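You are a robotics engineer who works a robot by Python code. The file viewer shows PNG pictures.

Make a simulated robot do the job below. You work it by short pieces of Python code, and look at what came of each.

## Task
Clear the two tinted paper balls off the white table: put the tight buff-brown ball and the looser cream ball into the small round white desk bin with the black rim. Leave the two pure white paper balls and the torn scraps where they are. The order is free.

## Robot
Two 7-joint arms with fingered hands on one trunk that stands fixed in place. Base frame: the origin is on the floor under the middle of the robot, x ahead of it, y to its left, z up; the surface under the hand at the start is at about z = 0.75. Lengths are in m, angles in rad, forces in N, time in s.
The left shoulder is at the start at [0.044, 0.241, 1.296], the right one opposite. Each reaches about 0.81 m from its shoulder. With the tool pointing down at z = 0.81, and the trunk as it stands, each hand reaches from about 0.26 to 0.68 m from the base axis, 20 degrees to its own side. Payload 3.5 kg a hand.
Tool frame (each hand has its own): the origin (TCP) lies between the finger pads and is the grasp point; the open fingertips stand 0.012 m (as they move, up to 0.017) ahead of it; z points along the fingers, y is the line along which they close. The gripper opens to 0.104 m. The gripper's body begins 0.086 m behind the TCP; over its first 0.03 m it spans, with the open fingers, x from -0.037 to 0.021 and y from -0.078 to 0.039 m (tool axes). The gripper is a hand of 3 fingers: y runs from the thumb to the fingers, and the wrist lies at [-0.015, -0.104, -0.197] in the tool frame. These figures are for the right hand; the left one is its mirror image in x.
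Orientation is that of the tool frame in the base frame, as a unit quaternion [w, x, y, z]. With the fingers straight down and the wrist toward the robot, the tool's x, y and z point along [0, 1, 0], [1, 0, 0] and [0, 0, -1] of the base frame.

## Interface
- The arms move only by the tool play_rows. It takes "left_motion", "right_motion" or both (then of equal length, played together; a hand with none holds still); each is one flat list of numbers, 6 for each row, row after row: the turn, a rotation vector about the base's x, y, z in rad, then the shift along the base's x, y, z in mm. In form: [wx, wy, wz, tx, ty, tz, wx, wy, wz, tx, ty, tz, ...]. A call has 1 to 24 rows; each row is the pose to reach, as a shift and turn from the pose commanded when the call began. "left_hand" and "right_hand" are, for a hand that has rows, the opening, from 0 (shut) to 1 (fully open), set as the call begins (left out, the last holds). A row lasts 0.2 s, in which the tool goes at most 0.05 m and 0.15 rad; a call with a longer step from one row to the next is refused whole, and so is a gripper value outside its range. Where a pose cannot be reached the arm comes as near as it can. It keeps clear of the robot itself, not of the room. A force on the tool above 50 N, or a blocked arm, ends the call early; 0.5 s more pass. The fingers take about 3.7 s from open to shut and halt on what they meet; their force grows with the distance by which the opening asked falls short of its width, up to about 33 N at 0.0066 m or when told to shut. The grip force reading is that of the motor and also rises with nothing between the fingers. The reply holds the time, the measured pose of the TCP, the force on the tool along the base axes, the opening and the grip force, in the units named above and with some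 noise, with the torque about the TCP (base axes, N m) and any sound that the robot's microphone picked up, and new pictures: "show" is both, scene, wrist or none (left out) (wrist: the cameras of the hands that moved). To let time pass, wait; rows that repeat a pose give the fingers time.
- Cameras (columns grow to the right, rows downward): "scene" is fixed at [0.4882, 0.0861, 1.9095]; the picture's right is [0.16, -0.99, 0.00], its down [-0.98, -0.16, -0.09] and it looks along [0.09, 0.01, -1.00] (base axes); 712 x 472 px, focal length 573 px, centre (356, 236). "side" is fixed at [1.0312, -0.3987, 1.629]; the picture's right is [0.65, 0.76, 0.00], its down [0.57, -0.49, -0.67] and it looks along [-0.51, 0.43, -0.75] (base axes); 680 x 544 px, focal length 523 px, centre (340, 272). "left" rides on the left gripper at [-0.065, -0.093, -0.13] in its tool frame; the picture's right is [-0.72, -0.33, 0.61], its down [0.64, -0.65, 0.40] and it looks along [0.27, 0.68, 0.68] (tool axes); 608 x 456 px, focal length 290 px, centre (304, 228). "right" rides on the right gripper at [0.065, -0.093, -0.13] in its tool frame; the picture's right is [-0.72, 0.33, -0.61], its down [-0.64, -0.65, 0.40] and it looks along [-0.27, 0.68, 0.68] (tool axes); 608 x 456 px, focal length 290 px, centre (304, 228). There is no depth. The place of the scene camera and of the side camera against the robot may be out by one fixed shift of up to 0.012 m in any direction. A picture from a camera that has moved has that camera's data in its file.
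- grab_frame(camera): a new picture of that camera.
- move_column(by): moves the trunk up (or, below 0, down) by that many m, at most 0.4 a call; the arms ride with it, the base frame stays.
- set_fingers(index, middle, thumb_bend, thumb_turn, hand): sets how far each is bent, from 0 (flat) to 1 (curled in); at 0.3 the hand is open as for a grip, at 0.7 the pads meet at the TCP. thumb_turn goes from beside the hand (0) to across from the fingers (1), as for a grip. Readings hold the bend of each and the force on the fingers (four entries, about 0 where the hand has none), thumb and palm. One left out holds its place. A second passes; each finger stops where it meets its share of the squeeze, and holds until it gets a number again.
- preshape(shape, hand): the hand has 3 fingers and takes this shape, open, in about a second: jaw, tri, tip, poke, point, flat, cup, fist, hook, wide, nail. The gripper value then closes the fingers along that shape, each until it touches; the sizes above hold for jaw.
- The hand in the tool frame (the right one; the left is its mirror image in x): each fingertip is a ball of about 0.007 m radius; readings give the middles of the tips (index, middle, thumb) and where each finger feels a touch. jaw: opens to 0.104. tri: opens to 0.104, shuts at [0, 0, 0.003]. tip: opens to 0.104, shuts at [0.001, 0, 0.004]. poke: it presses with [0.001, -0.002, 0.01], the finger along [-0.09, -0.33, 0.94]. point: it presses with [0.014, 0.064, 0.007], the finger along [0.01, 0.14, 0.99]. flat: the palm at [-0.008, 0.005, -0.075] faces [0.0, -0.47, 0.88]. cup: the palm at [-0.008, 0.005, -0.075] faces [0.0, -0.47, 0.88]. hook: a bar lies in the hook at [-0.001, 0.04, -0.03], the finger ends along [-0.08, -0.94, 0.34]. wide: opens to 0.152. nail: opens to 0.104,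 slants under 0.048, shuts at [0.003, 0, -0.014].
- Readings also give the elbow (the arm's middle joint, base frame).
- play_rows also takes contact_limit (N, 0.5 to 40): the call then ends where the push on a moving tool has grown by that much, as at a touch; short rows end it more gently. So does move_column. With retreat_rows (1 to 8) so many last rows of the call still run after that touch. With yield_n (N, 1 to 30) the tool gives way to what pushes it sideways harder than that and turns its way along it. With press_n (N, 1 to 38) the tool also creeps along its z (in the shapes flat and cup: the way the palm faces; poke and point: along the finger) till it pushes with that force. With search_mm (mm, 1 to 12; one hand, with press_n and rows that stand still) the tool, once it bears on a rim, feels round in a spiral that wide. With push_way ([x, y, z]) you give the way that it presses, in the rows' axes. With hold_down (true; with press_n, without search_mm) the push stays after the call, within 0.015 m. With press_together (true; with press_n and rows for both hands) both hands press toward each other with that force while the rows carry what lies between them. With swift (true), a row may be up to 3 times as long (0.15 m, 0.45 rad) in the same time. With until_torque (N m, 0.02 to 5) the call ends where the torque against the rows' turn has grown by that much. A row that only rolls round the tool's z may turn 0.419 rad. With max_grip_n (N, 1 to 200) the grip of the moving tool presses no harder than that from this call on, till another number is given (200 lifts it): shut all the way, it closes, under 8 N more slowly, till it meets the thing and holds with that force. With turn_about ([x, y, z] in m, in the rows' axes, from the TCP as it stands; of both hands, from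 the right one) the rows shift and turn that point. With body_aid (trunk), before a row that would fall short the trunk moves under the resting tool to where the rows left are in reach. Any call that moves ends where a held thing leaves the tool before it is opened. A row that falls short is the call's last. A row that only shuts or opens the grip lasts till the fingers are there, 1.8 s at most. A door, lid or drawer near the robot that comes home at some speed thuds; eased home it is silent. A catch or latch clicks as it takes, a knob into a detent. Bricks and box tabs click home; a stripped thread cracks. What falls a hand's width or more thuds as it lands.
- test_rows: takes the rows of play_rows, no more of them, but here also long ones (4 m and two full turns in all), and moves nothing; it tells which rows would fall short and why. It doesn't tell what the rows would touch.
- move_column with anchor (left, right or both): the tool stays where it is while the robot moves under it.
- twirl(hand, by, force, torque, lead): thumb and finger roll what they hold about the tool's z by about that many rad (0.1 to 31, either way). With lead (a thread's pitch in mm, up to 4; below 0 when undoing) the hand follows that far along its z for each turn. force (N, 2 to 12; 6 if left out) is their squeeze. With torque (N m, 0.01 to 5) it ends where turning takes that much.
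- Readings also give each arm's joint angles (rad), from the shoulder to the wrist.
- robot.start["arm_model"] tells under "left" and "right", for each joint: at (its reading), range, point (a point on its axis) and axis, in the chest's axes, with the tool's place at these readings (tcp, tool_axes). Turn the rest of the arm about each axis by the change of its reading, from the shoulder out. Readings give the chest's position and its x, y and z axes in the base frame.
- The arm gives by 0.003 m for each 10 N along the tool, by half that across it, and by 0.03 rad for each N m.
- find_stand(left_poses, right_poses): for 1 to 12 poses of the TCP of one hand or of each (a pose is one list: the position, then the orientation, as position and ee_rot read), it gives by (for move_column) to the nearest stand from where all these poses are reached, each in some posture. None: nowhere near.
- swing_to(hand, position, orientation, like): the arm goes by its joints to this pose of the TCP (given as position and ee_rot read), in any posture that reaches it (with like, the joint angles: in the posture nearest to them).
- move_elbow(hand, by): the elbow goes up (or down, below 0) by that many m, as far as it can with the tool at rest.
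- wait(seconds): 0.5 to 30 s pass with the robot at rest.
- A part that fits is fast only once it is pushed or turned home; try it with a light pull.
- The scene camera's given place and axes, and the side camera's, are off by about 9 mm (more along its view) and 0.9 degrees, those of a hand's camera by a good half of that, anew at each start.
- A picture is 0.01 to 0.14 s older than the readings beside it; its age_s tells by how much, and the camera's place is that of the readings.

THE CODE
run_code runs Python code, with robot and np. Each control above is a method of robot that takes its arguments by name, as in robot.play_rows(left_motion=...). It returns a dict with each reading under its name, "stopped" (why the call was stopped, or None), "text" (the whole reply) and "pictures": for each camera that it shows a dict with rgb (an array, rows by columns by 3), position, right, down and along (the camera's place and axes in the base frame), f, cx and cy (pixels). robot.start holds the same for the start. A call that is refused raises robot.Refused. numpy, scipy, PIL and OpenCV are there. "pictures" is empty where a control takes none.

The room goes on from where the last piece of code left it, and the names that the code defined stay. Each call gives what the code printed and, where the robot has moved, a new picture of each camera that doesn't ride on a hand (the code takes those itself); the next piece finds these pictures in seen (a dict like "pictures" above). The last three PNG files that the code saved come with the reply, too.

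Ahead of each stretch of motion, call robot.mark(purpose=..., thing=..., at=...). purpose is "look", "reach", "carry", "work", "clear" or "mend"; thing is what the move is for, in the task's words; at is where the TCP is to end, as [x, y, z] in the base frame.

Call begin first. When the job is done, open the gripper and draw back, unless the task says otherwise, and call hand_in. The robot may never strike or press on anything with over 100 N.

Request:
begin()

```text
The code runs in /workdir/runs/start0.
t: 0.0
left_position: [0.3832, 0.2284, 1.0739]
left_ee_rot: [0.0, 0.707, 0.707, 0.001]
left_contact_force: [0.1, 0.7, 0.4]
left_torque: [-0.03, 0.0, -0.01]
left_width: 0.1038
left_gripper_force: 0.1
left_shape: jaw
left_bend: [0.3, 0.3, 0.3, 0.97]
left_finger forces: [0.1, 0.1, 0.0, 0.0, 0.0, 0.0]
left_fingertips: [[-0.0061, 0.0579, 0.0029], [0.0111, 0.0591, 0.0042], [0.0004, -0.0592, 0.0023]]
left_joint angles: [0.442, 0.567, -0.262, 2.506, 0.496, -2.005, 0.67]
left_elbow: [0.1641, 0.3949, 1.0659]
right_position: [0.5548, -0.1201, 1.0902]
right_ee_rot: [0.0, 0.706, 0.708, 0.0]
right_contact_force: [-0.6, -0.6, -0.1]
right_torque: [0.01, 0.0, -0.01]
right_width: 0.1034
right_gripper_force: 0.1
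right_shape: jaw
right_bend: [0.3, 0.3, 0.3, 0.97]
right_finger forces: [0.0, 0.0, 0.1, 0.1, 0.1, 0.0]
right_fingertips: [[0.0061, 0.0573, 0.0025], [-0.0109, 0.0594, 0.0033], [-0.0002, -0.0589, 0.0021]]
right_joint angles: [0.969, 0.265, -0.654, 1.731, 0.372, -1.768, 0.686]
right_elbow: [0.2907, -0.3031, 1.1283]
trunk travel left (down, up): [-0.392, 0.362]
chest position: [0.0232, 0.0003, 1.2979]
chest axes: [[0.9978, 0.0004, -0.0659], [-0.0004, 1.0, 0.0], [0.0659, 0.0, 0.9978]]
at 0 s; pictures: scene, side
```

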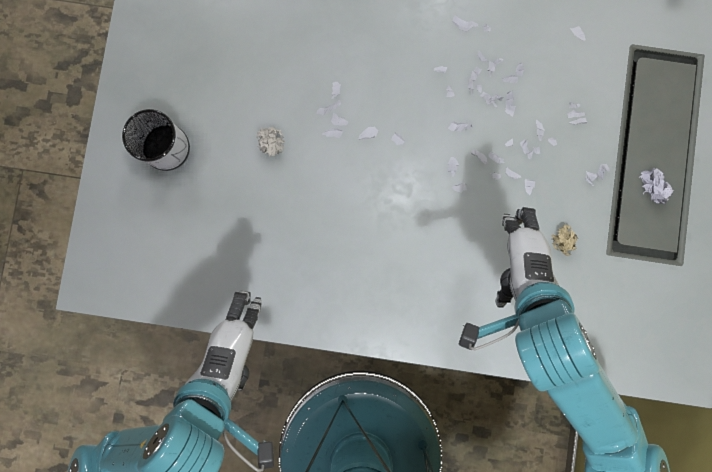

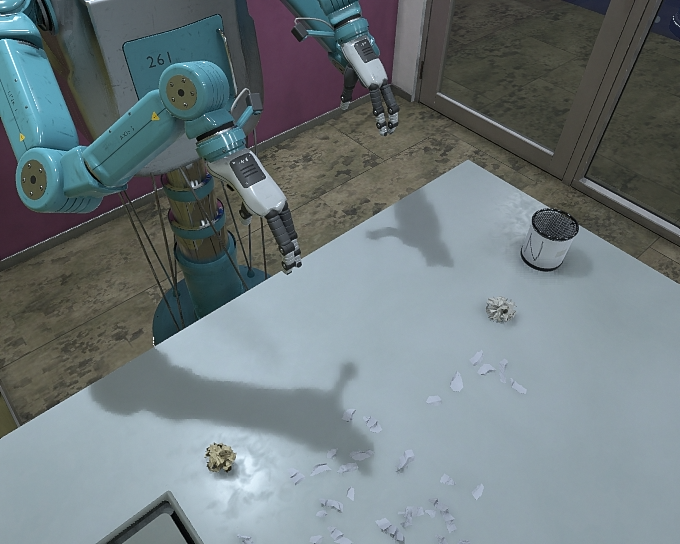

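```python
from PIL import Image
import cv2, json
S=robot.start
print(S.keys())
P=S['pictures']
for k,v in P.items():
    print(k,{a:(b if a!='rgb' else b.shape) for a,b in v.items()})
print(json.dumps(S['arm_model'],default=str))
def crop(p,box,s,name):
    im=Image.fromarray(np.asarray(p['rgb']).astype(np.uint8)).crop(box)
    im=im.resize((im.width*s,im.height*s),Image.BICUBIC); im.save(name); return im
crop(P['scene'],(100,80,320,200),5,'a.png')
crop(P['side'],(460,190,620,340),6,'b.png')
crop(P['scene'],(500,140,712,290),5,'c.png')
```

```text
dict_keys(['stopped', 'text', 't', 'left_position', 'left_ee_rot', 'left_contact_force', 'left_torque', 'left_width', 'left_gripper_force', 'left_shape', 'left_bend', 'left_finger forces', 'left_fingertips', 'left_joint angles', 'left_elbow', 'right_position', 'right_ee_rot', 'right_contact_force', 'right_torque', 'right_width', 'right_gripper_force', 'right_shape', 'right_bend', 'right_finger forces', 'right_fingertips', 'right_joint angles', 'right_elbow', 'trunk travel left (down, up)', 'chest position', 'chest axes', 'pictures', 'arm_model'])
scene {'position': array([0.4882, 0.0861, 1.9095]), 'right': array([ 0.1601, -0.9871,  0.    ]), 'down': array([-0.9831, -0.1594, -0.09  ]), 'along': array([ 0.0889,  0.0144, -0.9959]), 'f': 573.4, 'cx': 356.0, 'cy': 236.0, 'age_s': 0.092, 'rgb': (472, 712, 3)}
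right {'position': array([ 0.4618, -0.054 ,  1.2196]), 'right': array([ 0.3266, -0.7197,  0.6128]), 'down': array([-0.653 , -0.6404, -0.4043]), 'along': array([ 0.6833, -0.2682, -0.6791]), 'f': 290.5, 'cx': 304.0, 'cy': 228.0, 'age_s': 0.03, 'rgb': (456, 608, 3)}
left {'position': array([0.2913, 0.1646, 1.2037]), 'right': array([-0.3244, -0.7204, -0.613 ]), 'down': array([-0.6532,  0.6393, -0.4056]), 'along': array([ 0.6842,  0.2689, -0.678 ]), 'f': 290.5, 'cx': 304.0, 'cy': 228.0, 'age_s': 0.03, 'rgb': (456, 608, 3)}
side {'position': array([ 1.0312, -0.3987,  1.629 ]), 'right': array([0.6523, 0.758 , 0.    ]), 'down': array([ 0.5651, -0.4863, -0.6665]), 'along': array([-0.5052,  0.4347, -0.7455]), 'f': 523.3, 'cx': 340.0, 'cy': 272.0, 'age_s': 0.071, 'rgb': (544, 680, 3)}
{"left": {"at": [0.44174, 0.56758, -0.2625, 2.50647, 0.49532, -2.00608, 0.66951], "range": [[-1.15192, 2.96706], [-0.40143, 2.56563], [-2.56563, 2.56563], [0.03491, 2.51327], [-2.86234, 2.86234], [-2.00713, 2.00713], [-3.00197, 3.00197]], "point": [[0.02, 0.1735, 0.0], [0.02, 0.2405, 0.0], [0.0526, 0.2892, -0.069], [0.1555, 0.3964, -0.2217], [0.2067, 0.3503, -0.1582], [0.2565, 0.2439, -0.0098], [0.2924, 0.2439, -0.0515]], "axis": [[0.0, -1.0, 0.0], [0.904, 0.0, 0.4275], [-0.3605, -0.5376, 0.7623], [-0.0126, -0.8143, -0.5803], [-0.2632, 0.5626, -0.7838], [-0.4696, -0.7844, -0.4053], [-0.6532, -0.0003, 0.7572]], "slides": [false, false, false, false, false, false, false], "tcp": [0.3737, 0.2288, -0.1998], "tool_axes": [[-0.0004, 1.0, 0.0], [0.9978, 0.0004, 0.0659], [0.0659, 0.0, -0.9978]]}, "right": {"at": [0.96848, 0.26581, -0.65397, 1.73172, 0.37193, -1.76802, 0.68557], "range": [[-1.15192, 2.96706], [-0.40143, 2.56563], [-2.56563, 2.56563], [0.03491, 2.51327], [-2.86234, 2.86234], [-2.00713, 2.00713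], [-3.00197, 3.00197]], "point": [[0.02, -0.1735, 0.0], [0.02, -0.2405, 0.0], [0.0919, -0.2643, -0.0495], [0.2765, -0.3029, -0.1487], [0.3415, -0.2522, -0.1042], [0.426, -0.1346, 0.0177], [0.4619, -0.1346, -0.024]], "axis": [[0.0, -1.0, 0.0], [-0.5666, 0.0, -0.824], [0.7951, -0.2626, -0.5467], [0.1729, -0.7659, 0.6193], [0.4464, 0.6214, 0.6439], [0.4801, -0.7735, 0.4138], [0.653, 0.0002, -0.7573]], "slides": [false, false, false, false, false, false, false], "tcp": [0.5432, -0.1195, -0.1723], "tool_axes": [[-0.0009, 1.0, -0.0004], [0.9978, 0.0009, 0.0658], [0.0658, -0.0004, -0.9978]]}}
at 0 s; pictures: a.png, b.png, c.png
```

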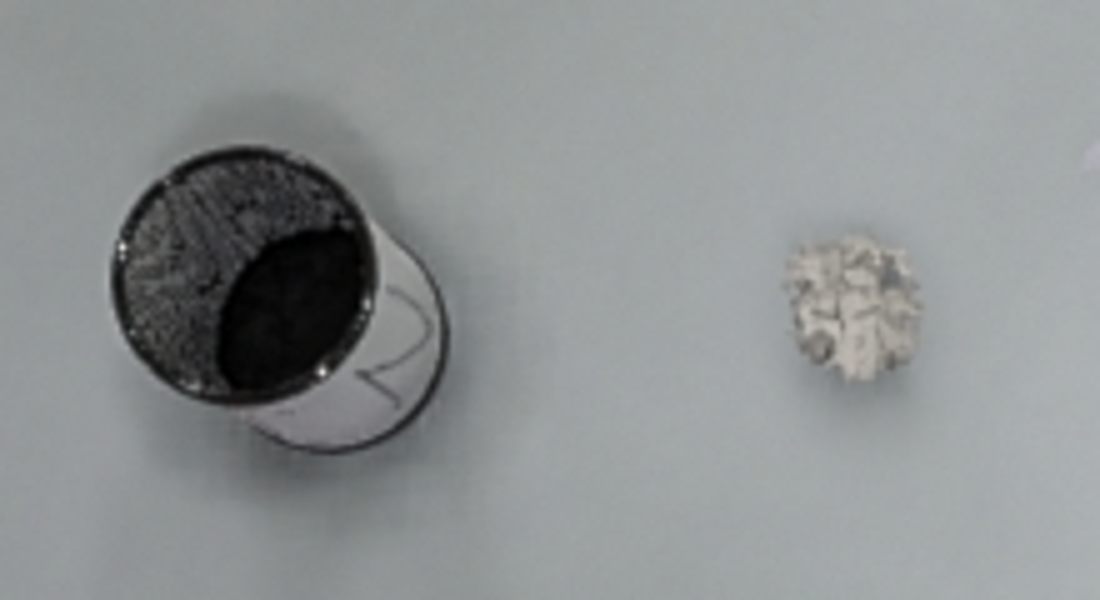

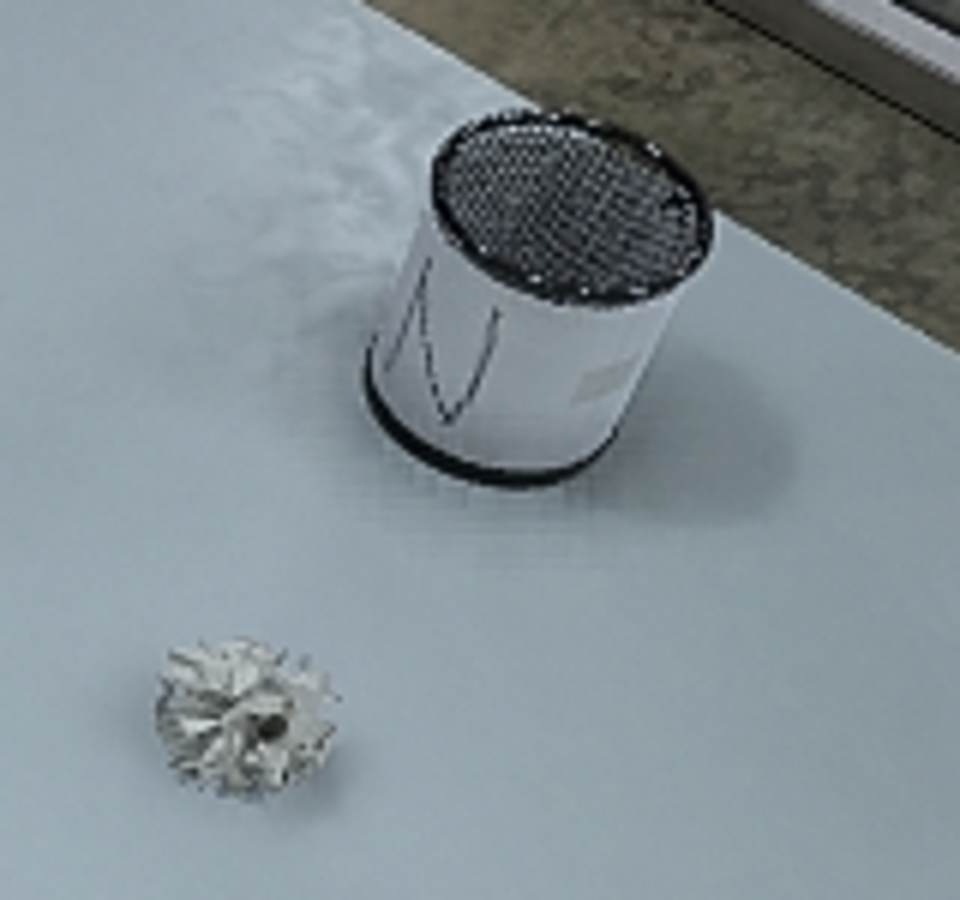

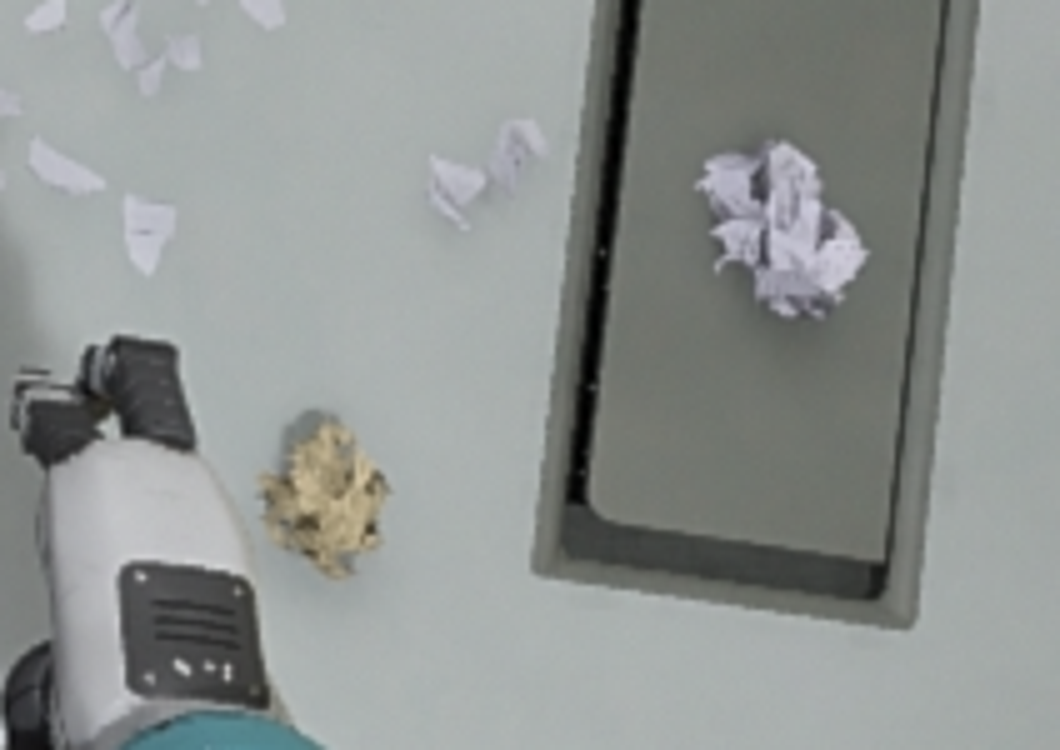

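```python
def ray(p,u,v):
    d=np.array(p['along'])+np.array(p['right'])*(u-p['cx'])/p['f']+np.array(p['down'])*(v-p['cy'])/p['f']
    return np.array(p['position']),d/np.linalg.norm(d)
def onz(p,u,v,z):
    o,d=ray(p,u,v); return o+d*(z-o[2])/d[2]
def tri(*rs):
    A=np.zeros((3,3));b=np.zeros(3)
    for o,d in rs:
        M=np.eye(3)-np.outer(d,d);A+=M;b+=M@o
    x=np.linalg.solve(A,b)
    return x,[float(np.linalg.norm(np.cross(x-o,d))) for o,d in rs]
def proj(p,X):
    r=np.array(X)-np.array(p['position']); z=r@np.array(p['along'])
    return np.array([p['cx']+p['f']*(r@np.array(p['right']))/z,p['cy']+p['f']*(r@np.array(p['down']))/z])
np.set_printoptions(precision=4,suppress=True)
sc,sd=P['scene'],P['side']
print('cream',tri(ray(sc,270.8,141.3),ray(sd,501,309.5)))
print('buff',tri(ray(sc,565,239),ray(sd,220.5,457.5)))
print('rim',tri(ray(sc,149,135),ray(sd,555.3,224.7)))
print('base',tri(ray(sc,165.5,146.5),ray(sd,543,256)))
print('corner',tri(ray(sc,57,308.5),ray(sd,468,160)))
crop(P['left'],(0,0,608,456),2,'a.png')
crop(P['right'],(0,0,608,456),2,'b.png')
crop(P['side'],(160,410,280,520),8,'c.png')
```

```text
cream (array([0.7479, 0.2994, 0.7631]), [0.008021781678598705, 0.008021781678598738])
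buff (array([ 0.6444, -0.3144,  0.7793]), [0.009063268166073326, 0.009063268166073526])
rim (array([0.7049, 0.5147, 0.8435]), [0.006936344845029261, 0.006936344845029211])
base (array([0.7068, 0.5162, 0.7442]), [0.0076616177606984035, 0.0076616177606981155])
corner (array([0.3469, 0.6722, 0.7416]), [0.005066768135676741, 0.005066768135676714])
at 0 s; pictures: a.png, b.png, c.png
```

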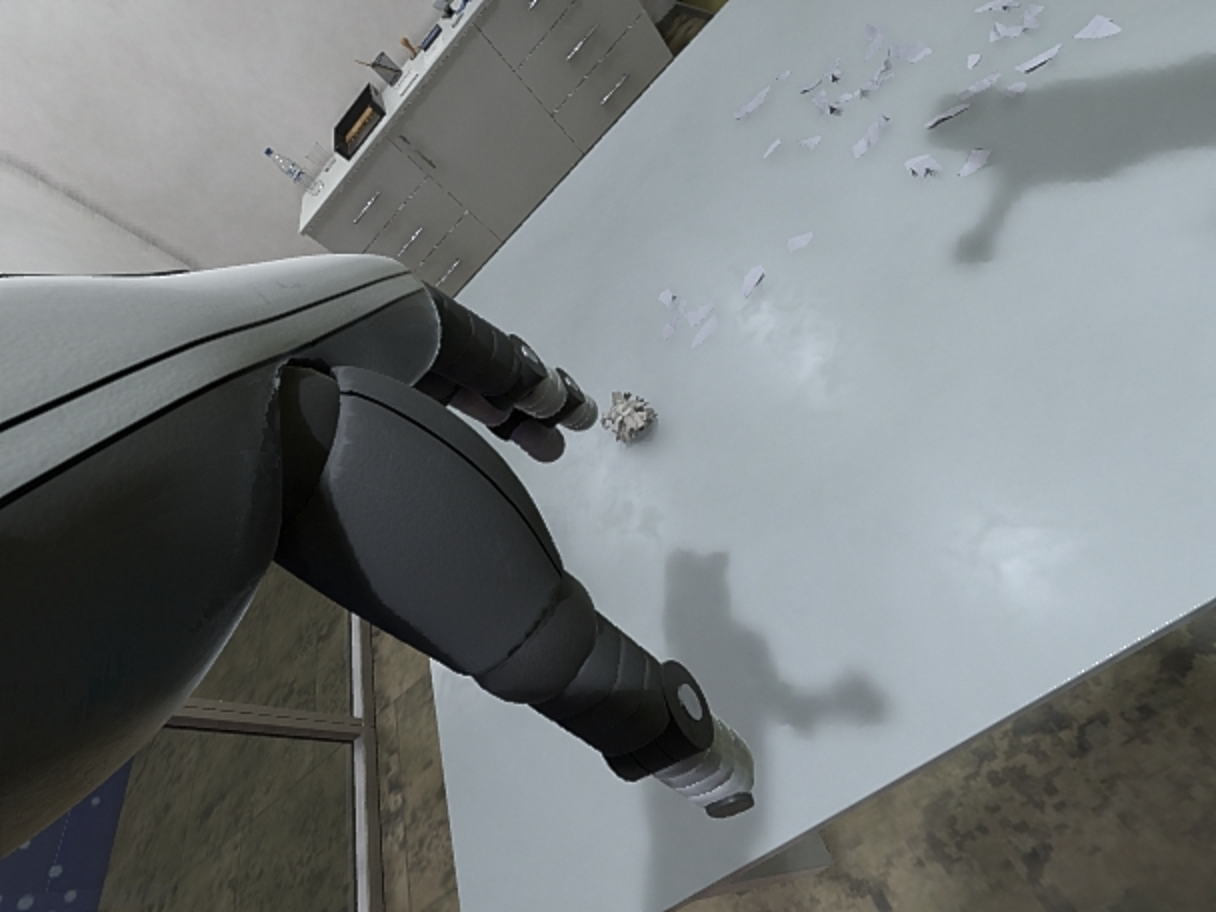

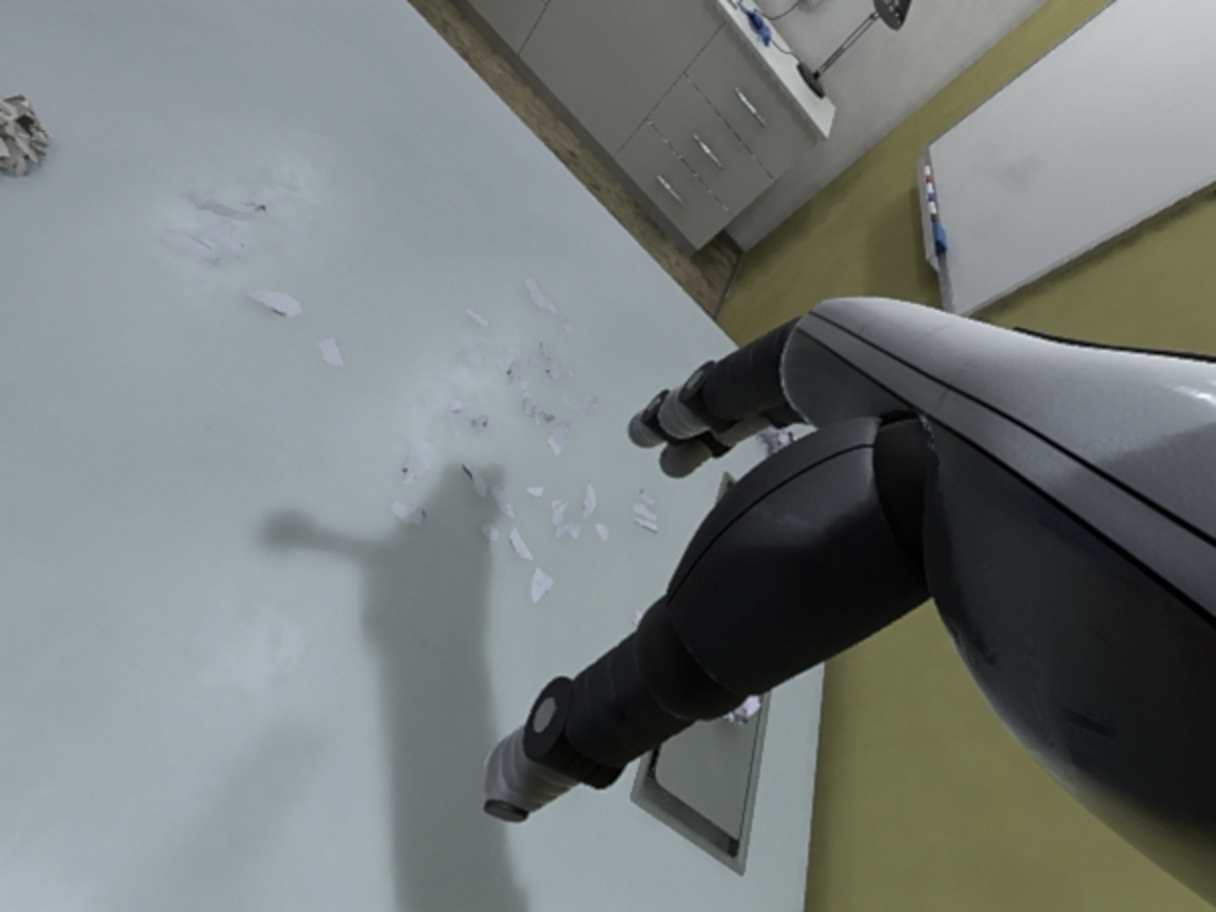

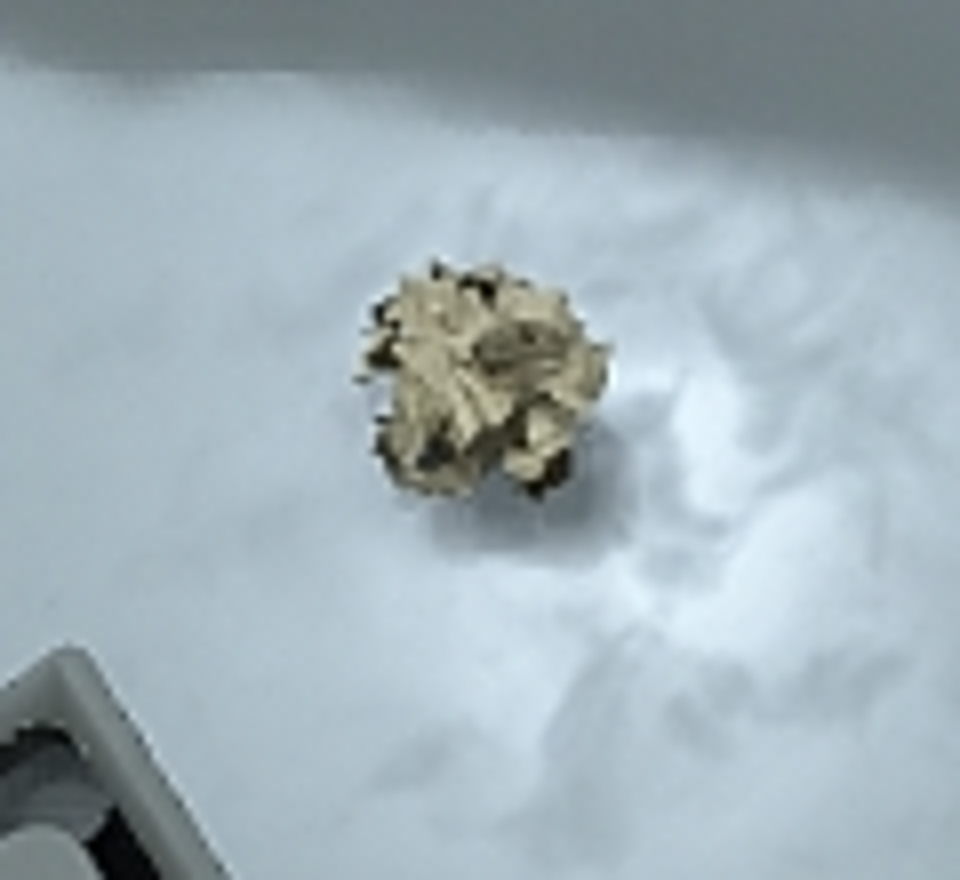

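```python
from scipy.spatial.transform import Rotation as Rot
from PIL import ImageDraw
def q2R(q): return Rot.from_quat([q[1],q[2],q[3],q[0]])
def R2q(R):
    q=R.as_quat(); return [float(q[3]),float(q[0]),float(q[1]),float(q[2])]
R0=Rot.from_matrix(np.array([[0,1,0],[1,0,0],[0,0,-1]]).T)
def ori(yaw,pitch,roll=0):
    # yaw about base z (deg), pitch: fingers tilt forward (deg)
    return Rot.from_euler('z',yaw,degrees=True)*Rot.from_euler('y',-pitch,degrees=True)*Rot.from_euler('x',roll,degrees=True)*R0
def pose(p,R): return [float(a) for a in p]+R2q(R)
for name,hand,p,yaws in [('cream','left',[0.748,0.30,0.765],[0,]),('bin','left',[0.705,0.515,0.88],[20]),('buff','right',[0.644,-0.314,0.765],[0]),('buff','left',[0.644,-0.314,0.765],[-45]),('bin','right',[0.705,0.515,0.88],[50])]:
    for yaw in yaws:
        for pitch in (0,15,30,45,60):
            try:
                r=robot.find_stand(**{hand+'_poses':[pose(p,ori(yaw,pitch))]})
                print(name,hand,yaw,pitch,r['text'])
            except robot.Refused as e: print(name,hand,yaw,pitch,'ref',e)
def tips(S,h):
    R=q2R(S[h+'_ee_rot']); return np.array(S[h+'_position'])+R.apply(np.array(S[h+'_fingertips']))
def cropm(p,c,hw,s,pts=()):
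    box=(int(c[0]-hw),int(c[1]-hw),int(c[0]+hw),int(c[1]+hw))
    im=Image.fromarray(np.asarray(p['rgb']).astype(np.uint8)).crop(box)
    im=im.resize((im.width*s,im.height*s),Image.BICUBIC); d=ImageDraw.Draw(im)
    for u in pts:
        x=(u[0]-box[0])*s;y=(u[1]-box[1])*s
        d.ellipse([x-3,y-3,x+3,y+3],outline='red')
    d.text((2,2),str(box),fill='yellow')
    return im
def sheet(ims,n,name):
    w,h=ims[0].size
    o=Image.new('RGB',(w*n,h*((len(ims)+n-1)//n)))
    for i,m in enumerate(ims): o.paste(m,((i%n)*w,(i//n)*h))
    o.save(name)
ims=[]
for cam in (sc,sd):
    for h in ('left','right'):
        pts=[proj(cam,t) for t in tips(S,h)]
        print(h,pts)
        ims.append(cropm(cam,np.mean(pts,0),45,7,pts))
sheet(ims,2,'a.png')
```

```text
cream left 0 0 by: -0.3
cream left 0 15 by: -0.3
cream left 0 30 by: -0.3
cream left 0 45 by: -0.3
cream left 0 60 by: -0.3
bin left 20 0 by: -0.3
bin left 20 15 by: -0.3
bin left 20 30 by: -0.3
bin left 20 45 by: -0.3
bin left 20 60 by: -0.3
buff right 0 0 by: -0.2
buff right 0 15 by: -0.2
buff right 0 30 by: -0.2
buff right 0 45 by: -0.2
buff right 0 60 by: -0.2
buff left -45 0 by: None
buff left -45 15 by: None
buff left -45 30 by: None
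buff left -45 45 by: None
buff left -45 60 by: None
bin right 50 0 by: None
bin right 50 15 by: None
bin right 50 30 by: None
bin right 50 45 by: None
bin right 50 60 by: None
left [array([258.2347, 304.8878]), array([246.8883, 302.1363]), array([239.4022, 385.3435])]
right [array([506.6695, 224.9305]), array([518.399 , 225.4042]), array([500.193 , 305.7872])]
left [array([385.6299, 131.8157]), array([392.5633, 129.3137]), array([347.178 , 105.2349])]
right [array([299.3139, 261.6663]), array([290.6599, 268.7195]), array([248.9389, 221.0988])]
at 0 s; pictures: scene, side, a.png
```

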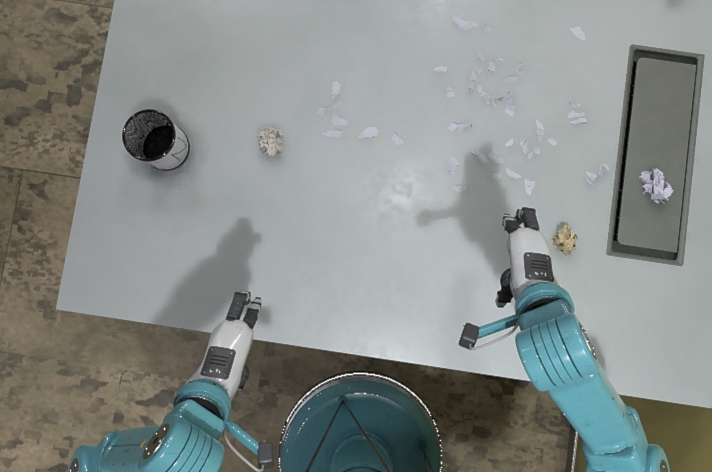

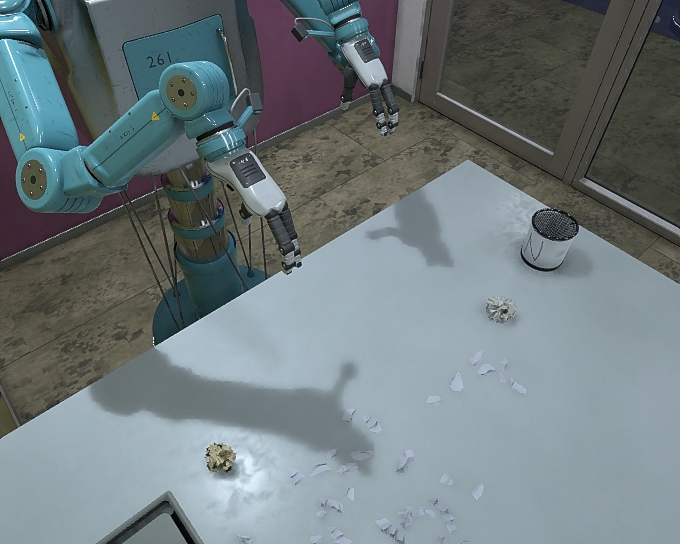

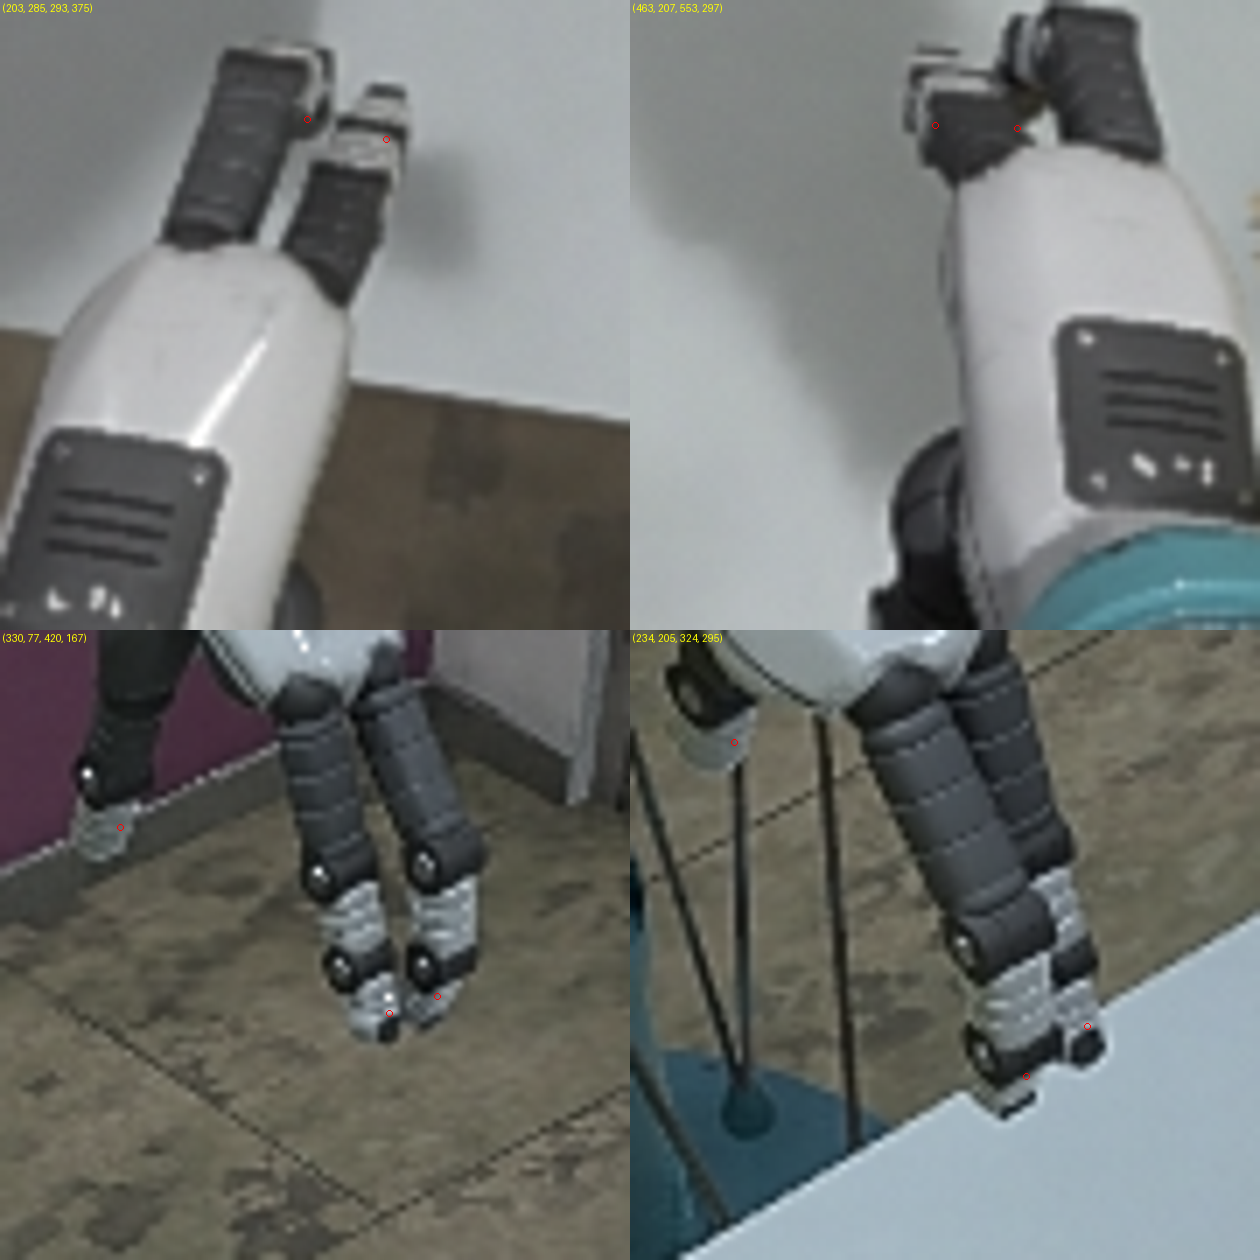

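```python
import time
t0=time.time()
def fs(hand,p,R):
    try:
        r=robot.find_stand(**{hand+'_poses':[pose(p,R)]}); return r.get('by')
    except robot.Refused as e: return 'ref'
for yaw in (-30,-60,-80):
    print('buff left',yaw,[(pitch,fs('left',[0.644,-0.314,0.77],ori(yaw,pitch))) for pitch in (20,40,55)],time.time()-t0)
for yaw in (40,65):
    print('bin right',yaw,[(pitch,fs('right',[0.705,0.515,0.89],ori(yaw,pitch))) for pitch in (40,60)],time.time()-t0)
for p in ([0.55,0,0.77],[0.6,0.05,0.77],[0.62,0.0,0.77],[0.52,0.08,0.77]):
    print(p,[fs('left',p,ori(-y,0)) for y in (0,25,45)],[fs('right',p,ori(y,0)) for y in (0,25,45)])
```

```text
buff left -30 [(20, None), (40, None), (55, None)] 0.36716389656066895
buff left -60 [(20, None), (40, None), (55, None)] 0.7330167293548584
buff left -80 [(20, None), (40, None), (55, None)] 1.0969066619873047
bin right 40 [(40, None), (60, None)] 1.3394017219543457
bin right 65 [(40, None), (60, None)] 1.5784862041473389
[0.55, 0, 0.77] [-0.2, -0.2, -0.2] [-0.2, -0.2, -0.2]
[0.6, 0.05, 0.77] [-0.2, -0.2, -0.2] [-0.3, -0.3, -0.3]
[0.62, 0.0, 0.77] [-0.3, -0.3, -0.3] [-0.3, -0.3, -0.3]
[0.52, 0.08, 0.77] [-0.1, -0.1, -0.1] [-0.2, -0.2, -0.2]
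at 0 s; pictures: scene, side
```

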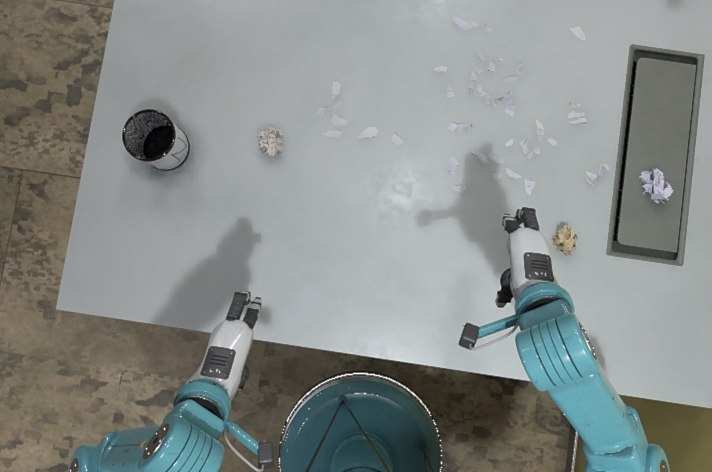

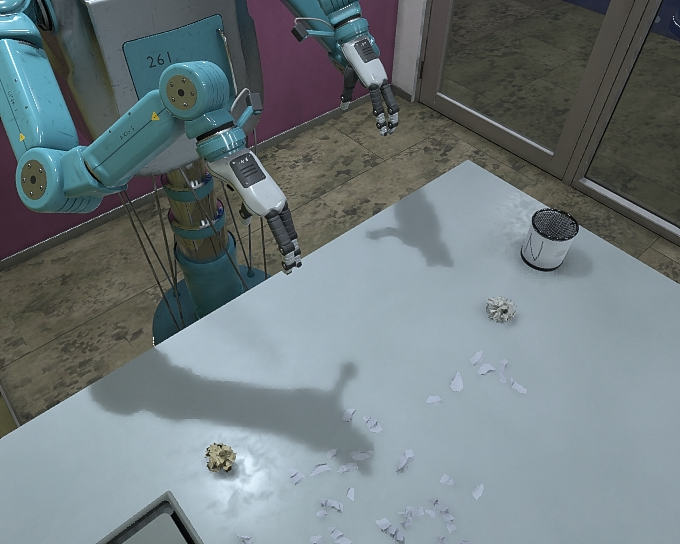

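```python
def row(p0,Ra,p1,Rb):
    return list((Rb*Ra.inv()).as_rotvec())+list((np.array(p1)-np.array(p0))*1000)
def test(hand,p,R,St=S):
    r=robot.test_rows(**{hand+'_motion':[float(a) for a in row(St[hand+'_position'],q2R(St[hand+'_ee_rot']),p,R)]})
    return r['text']
for a in [('left',[0.748,0.30,0.765],ori(0,0)),('left',[0.748,0.30,0.765],ori(0,20)),('left',[0.705,0.515,0.88],ori(20,0)),('left',[0.705,0.515,0.88],ori(20,25)),('right',[0.644,-0.314,0.765],ori(0,0)),('right',[0.644,-0.314,0.765],ori(0,15)),('left',[0.644,-0.314,0.765],ori(-50,25)),('right',[0.705,0.515,0.89],ori(55,55)),('right',[0.55,0.03,0.765],ori(25,0)),('left',[0.55,0.03,0.765],ori(-20,0)),('left',[0.68,0.30,1.15],ori(0,0)),('right',[0.64,-0.31,1.15],ori(0,0))]:
    print(a[0],a[1],test(*a))
```

```text
left [0.748, 0.3, 0.765] left hand would fall short: row 1 (row 1: the arm is stretched; short by 0.112 m and 0.0 rad; the last pose is in reach with the trunk moved by -0.25 m; with body_aid the robot looks for a place from which the rows are in reach)
left fingertips at the last pose, as now bent (base frame): [[0.806, 0.294, 0.762], [0.807, 0.311, 0.761], [0.689, 0.3, 0.763]]
left [0.748, 0.3, 0.765] left hand would fall short: row 1 (row 1: the arm is stretched; short by 0.086 m and 0.052 rad; the last pose is in reach with the trunk moved by -0.2 m; with body_aid the robot looks for a place from which the rows are in reach)
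left fingertips at the last pose, as now bent (base frame): [[0.804, 0.294, 0.782], [0.805, 0.311, 0.781], [0.693, 0.3, 0.743]]
left [0.705, 0.515, 0.88] left hand would fall short: row 1 (row 1: the arm is stretched; short by 0.076 m and 0.052 rad; the last pose is in reach with the trunk moved by -0.15 m; with body_aid the robot looks for a place from which the rows are in reach)
left fingertips at the last pose, as now bent (base frame): [[0.762, 0.53, 0.877], [0.757, 0.546, 0.876], [0.65, 0.495, 0.878]]
left [0.705, 0.515, 0.88] left hand would fall short: row 1 (row 1: the arm is stretched; short by 0.03 m and 0.035 rad; the last pose is in reach with the trunk moved by -0.15 m; with body_aid the robot looks for a place from which the rows are in reach)
left fingertips at the last pose, as now bent (base frame): [[0.758, 0.528, 0.901], [0.753, 0.545, 0.901], [0.656, 0.497, 0.853]]
right [0.644, -0.314, 0.765] right hand would fall short: row 1 (row 1: the arm is stretched; short by 0.03 m and 0.0 rad; the last pose is in reach with the trunk moved by -0.1 m; with body_aid the robot looks for a place from which the rows are in reach)
right fingertips at the last pose, as now bent (base frame): [[0.702, -0.307, 0.762], [0.703, -0.324, 0.761], [0.585, -0.313, 0.763]]
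right [0.644, -0.314, 0.765] right hand would fall short: row 1 (row 1: the arm is stretched; short by 0.007 m and 0.0 rad; the last pose is in reach with the trunk moved by -0.1 m; with body_aid the robot looks for a place from which the rows are in reach)
right fingertips at the last pose, as now bent (base frame): [[0.7, -0.307, 0.777], [0.702, -0.324, 0.776], [0.587, -0.313, 0.747]]
left [0.644, -0.314, 0.765] left hand would fall short: row 1 (row 1: joint 2 at its end (1 is at the shoulder); short by 0.19 m and 0.279 rad; no clear posture reaches the last pose from here; with body_aid the robot looks for a place from which the rows are in reach)
left fingertips at the last pose, as now bent (base frame): [[0.674, -0.359, 0.786], [0.688, -0.349, 0.786], [0.61, -0.273, 0.738]]
right [0.705, 0.515, 0.89] right hand would fall short: row 1 (row 1: joint 2 at its end (1 is at the shoulder); short by 0.336 m and 0.663 rad; no clear posture reaches the last pose from here; with body_aid the robot looks for a place from which the rows are in reach)
right fingertips at the last pose, as now bent (base frame): [[0.72, 0.548, 0.935], [0.735, 0.54, 0.936], [0.686, 0.489, 0.84]]
right [0.55, 0.03, 0.765] every row is in reach
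right fingertips at the last pose, as now bent (base frame): [[0.6, 0.06, 0.762], [0.608, 0.045, 0.761], [0.496, 0.006, 0.763]]
left [0.55, 0.03, 0.765] every row is in reach
left fingertips at the last pose, as now bent (base frame): [[0.603, 0.005, 0.762], [0.609, 0.021, 0.761], [0.495, 0.051, 0.763]]
left [0.68, 0.3, 1.15] every row is in reach
left fingertips at the last pose, as now bent (base frame): [[0.738, 0.294, 1.147], [0.739, 0.311, 1.146], [0.621, 0.3, 1.148]]
right [0.64, -0.31, 1.15] every row is in reach
right fingertips at the last pose, as now bent (base frame): [[0.698, -0.303, 1.147], [0.699, -0.32, 1.146], [0.581, -0.309, 1.148]]
at 0 s; pictures: scene, side
```

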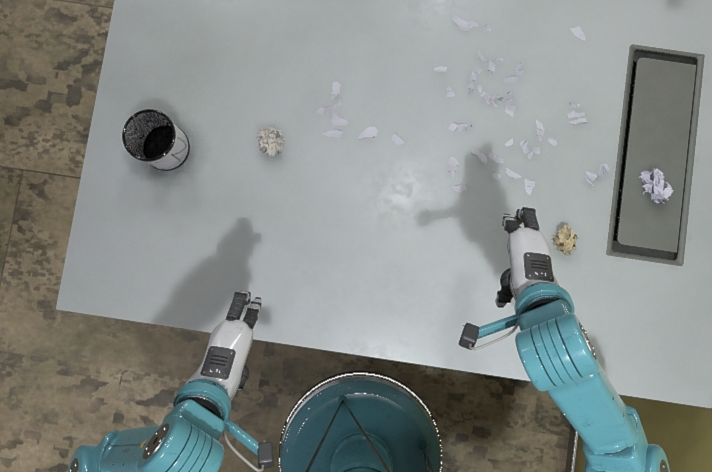

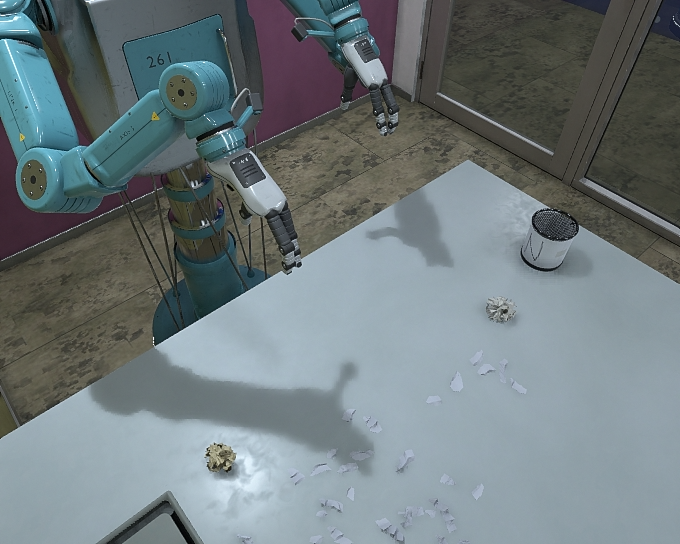

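```python
def rect(p,z,xr=(0.3,1.05),yr=(-0.6,0.7),res=0.001):
    xs=np.arange(xr[1],xr[0],-res); ys=np.arange(yr[1],yr[0],-res)
    X,Y=np.meshgrid(xs,ys,indexing='ij')
    r=np.stack([X,Y,np.full_like(X,z)],-1)-np.array(p['position'])
    d=r@np.array(p['along']); d=np.where(d>0.01,d,1e-6)
    u=p['cx']+p['f']*(r@np.array(p['right']))/d-0.5; v=p['cy']+p['f']*(r@np.array(p['down']))/d-0.5
    return cv2.remap(np.asarray(p['rgb']).astype(np.uint8),np.clip(u,-10,5000).astype(np.float32),np.clip(v,-10,5000).astype(np.float32),cv2.INTER_CUBIC)
ims=[Image.fromarray(rect(P[k],0.75,xr=(0.55,1.1),yr=(-0.5,0.6))) for k in ('scene','side','left','right')]
sheet(ims[:2],1,'a.png');sheet(ims[2:],1,'b.png')
```

```text
at 0 s; pictures: a.png, b.png
```

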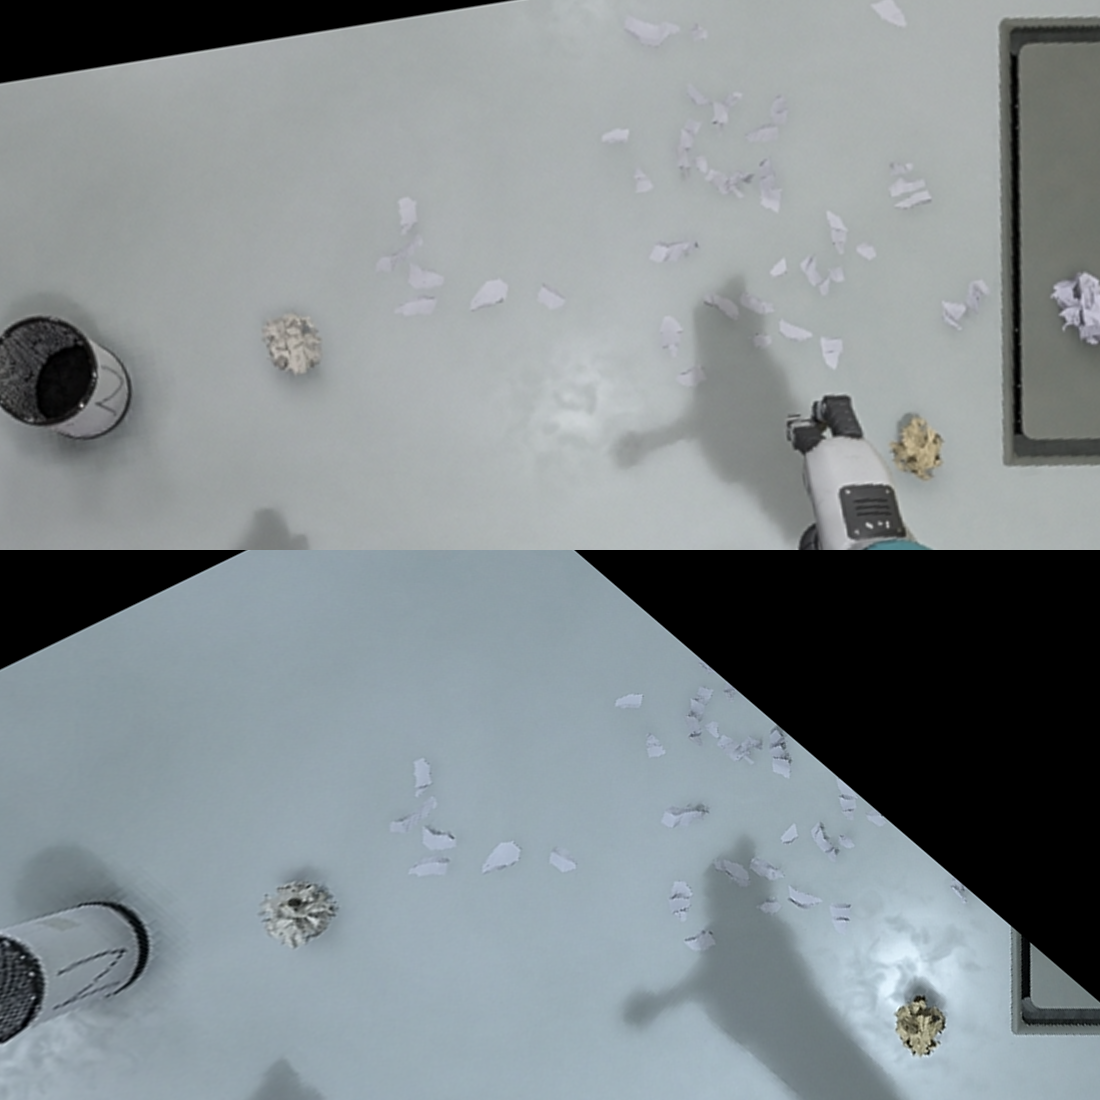

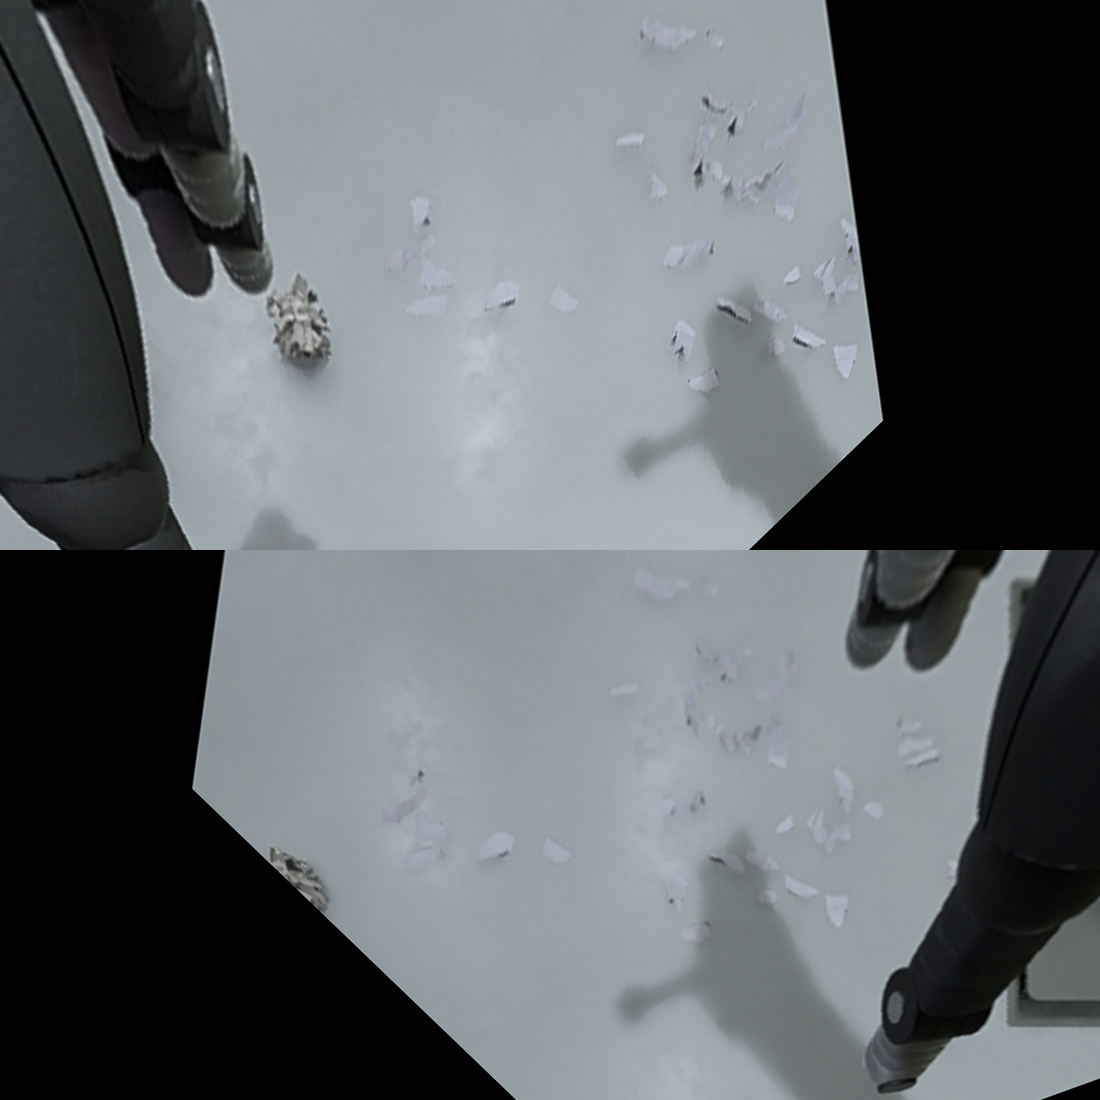

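```python
from scipy.spatial.transform import Slerp
from scipy.interpolate import CubicSpline
cmd={h:(np.array(S[h+'_position']),q2R(S[h+'_ee_rot'])) for h in ('left','right')}
last=S
def ease(n):
    # trapezoid-like smooth speed profile
    t=(np.arange(n)+0.5)/n
    v=np.minimum(1,np.minimum(t,1-t)/0.25)**0.8
    return np.cumsum(v)/v.sum()
def bez(pts,s):
    pts=[np.array(p,float) for p in pts]
    while len(pts)>1: pts=[a*(1-s)+b*s for a,b in zip(pts[:-1],pts[1:])]
    return pts[0]
def path(h,ctrl,R1,n,start=None):
    p0,Ra=start or cmd[h]
    dense=np.array([bez([p0]+list(ctrl),s) for s in np.linspace(0,1,300)])
    L=np.r_[0,np.cumsum(np.linalg.norm(np.diff(dense,axis=0),axis=1))]+np.linspace(0,1e-9,300)
    rv=(R1*Ra.inv()).as_rotvec()
    return [(np.array([np.interp(s*L[-1],L,dense[:,i]) for i in range(3)]),Rot.from_rotvec(rv*s)*Ra) for s in ease(n)]
def rows(h,pl):
    p0,Ra=cmd[h]; out=[]
    for p,R in pl: out+= [float(a) for a in row(p0,Ra,p,R)]
    return out
def brief(r,hands=('left','right')):
    print('t',r['t'],'stopped',r['stopped'])
    for h in hands:
        print(h,{k[len(h)+1:]:r[k] for k in r if k.startswith(h+'_')})
    print({k:r[k] for k in r if not k.startswith(('left_','right_')) and k not in('text','pictures','t','stopped')})
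def play(left=None,right=None,dry=False,**kw):
    global last
    a={}
    for h,pl in (('left',left),('right',right)):
        if pl is not None: a[h+'_motion']=rows(h,pl)
    if dry:
        r=robot.test_rows(**a); print(r['text']); return r
    r=robot.play_rows(**a,**kw); last=r
    for h,pl in (('left',left),('right',right)):
        if pl is not None:
            cmd[h]=pl[-1] if not r['stopped'] else (np.array(r[h+'_position']),q2R(r[h+'_ee_rot']))
    return r
Lp=path('left',[[0.70,0.295,1.12]],ori(0,5),10)
Rp=path('right',[[0.63,-0.318,1.12]],ori(0,0),10)
r=play(Lp,Rp,dry=True)
if 'fall short' not in r['text']:
    robot.mark(purpose='reach',thing='the cream ball (left hand) and the buff-brown ball (right hand)',at=[0.70,0.295,0.87])
    r=play(Lp,Rp,left_hand=0.88,right_hand=0.88,show='wrist'); brief(r); W1=r
    crop(r['pictures']['left'],(0,0,608,456),2,'a.png');crop(r['pictures']['right'],(0,0,608,456),2,'b.png')
```

```text
every row is in reach
left fingertips at the last pose, as now bent (base frame): [[0.758, 0.289, 1.122], [0.759, 0.306, 1.121], [0.642, 0.295, 1.113]]
right fingertips at the last pose, as now bent (base frame): [[0.688, -0.311, 1.117], [0.689, -0.328, 1.116], [0.571, -0.317, 1.118]]
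t 2.5 stopped None
left {'position': [0.6999, 0.2925, 1.1225], 'ee_rot': [0.03, 0.708, 0.705, 0.028], 'contact_force': [0.8, -0.2, 0.6], 'torque': [0.01, -0.01, 0.05], 'width': 0.0903, 'gripper_force': 0.1, 'shape': 'jaw', 'bend': [0.35, 0.35, 0.36, 0.98], 'finger forces': [0.1, 0.0, 0.0, 0.0, 0.0, 0.0], 'fingertips': [[-0.0062, 0.0521, 0.0036], [0.0105, 0.0529, 0.0041], [-0.0004, -0.0525, 0.0026]], 'joint angles': [1.265, 0.375, -0.517, 0.955, 0.564, -1.278, 0.168], 'elbow': [0.3172, 0.3369, 1.2148]}
right {'position': [0.629, -0.3177, 1.1203], 'ee_rot': [0.0, 0.706, 0.708, 0.0], 'contact_force': [-0.8, -0.5, 0.6], 'torque': [0.04, -0.01, 0.03], 'width': 0.0899, 'gripper_force': 0.2, 'shape': 'jaw', 'bend': [0.35, 0.35, 0.36, 0.98], 'finger forces': [0.1, 0.0, 0.0, 0.0, 0.1, 0.0], 'fingertips': [[0.0065, 0.0523, 0.0042], [-0.0114, 0.0536, 0.0041], [0.0002, -0.0529, 0.003]], 'joint angles': [1.093, 0.527, -0.428, 1.342, 0.62, -1.529, 0.236], 'elbow': [0.2832, -0.38, 1.1825]}
{"left joints allow a turn about the tool's z of": [0.524, -1.047], "right joints allow a turn about the tool's z of": [1.571, -1.047], 'trunk travel left (down, up)': [-0.392, 0.362], 'chest position': [0.0232, 0.0003, 1.2977], 'chest axes': [[0.9978, 0.0, -0.066], [0.0, 1.0, 0.0], [0.066, 0.0, 0.9978]]}
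at 2 s; pictures: scene, side, a.png, b.png
```

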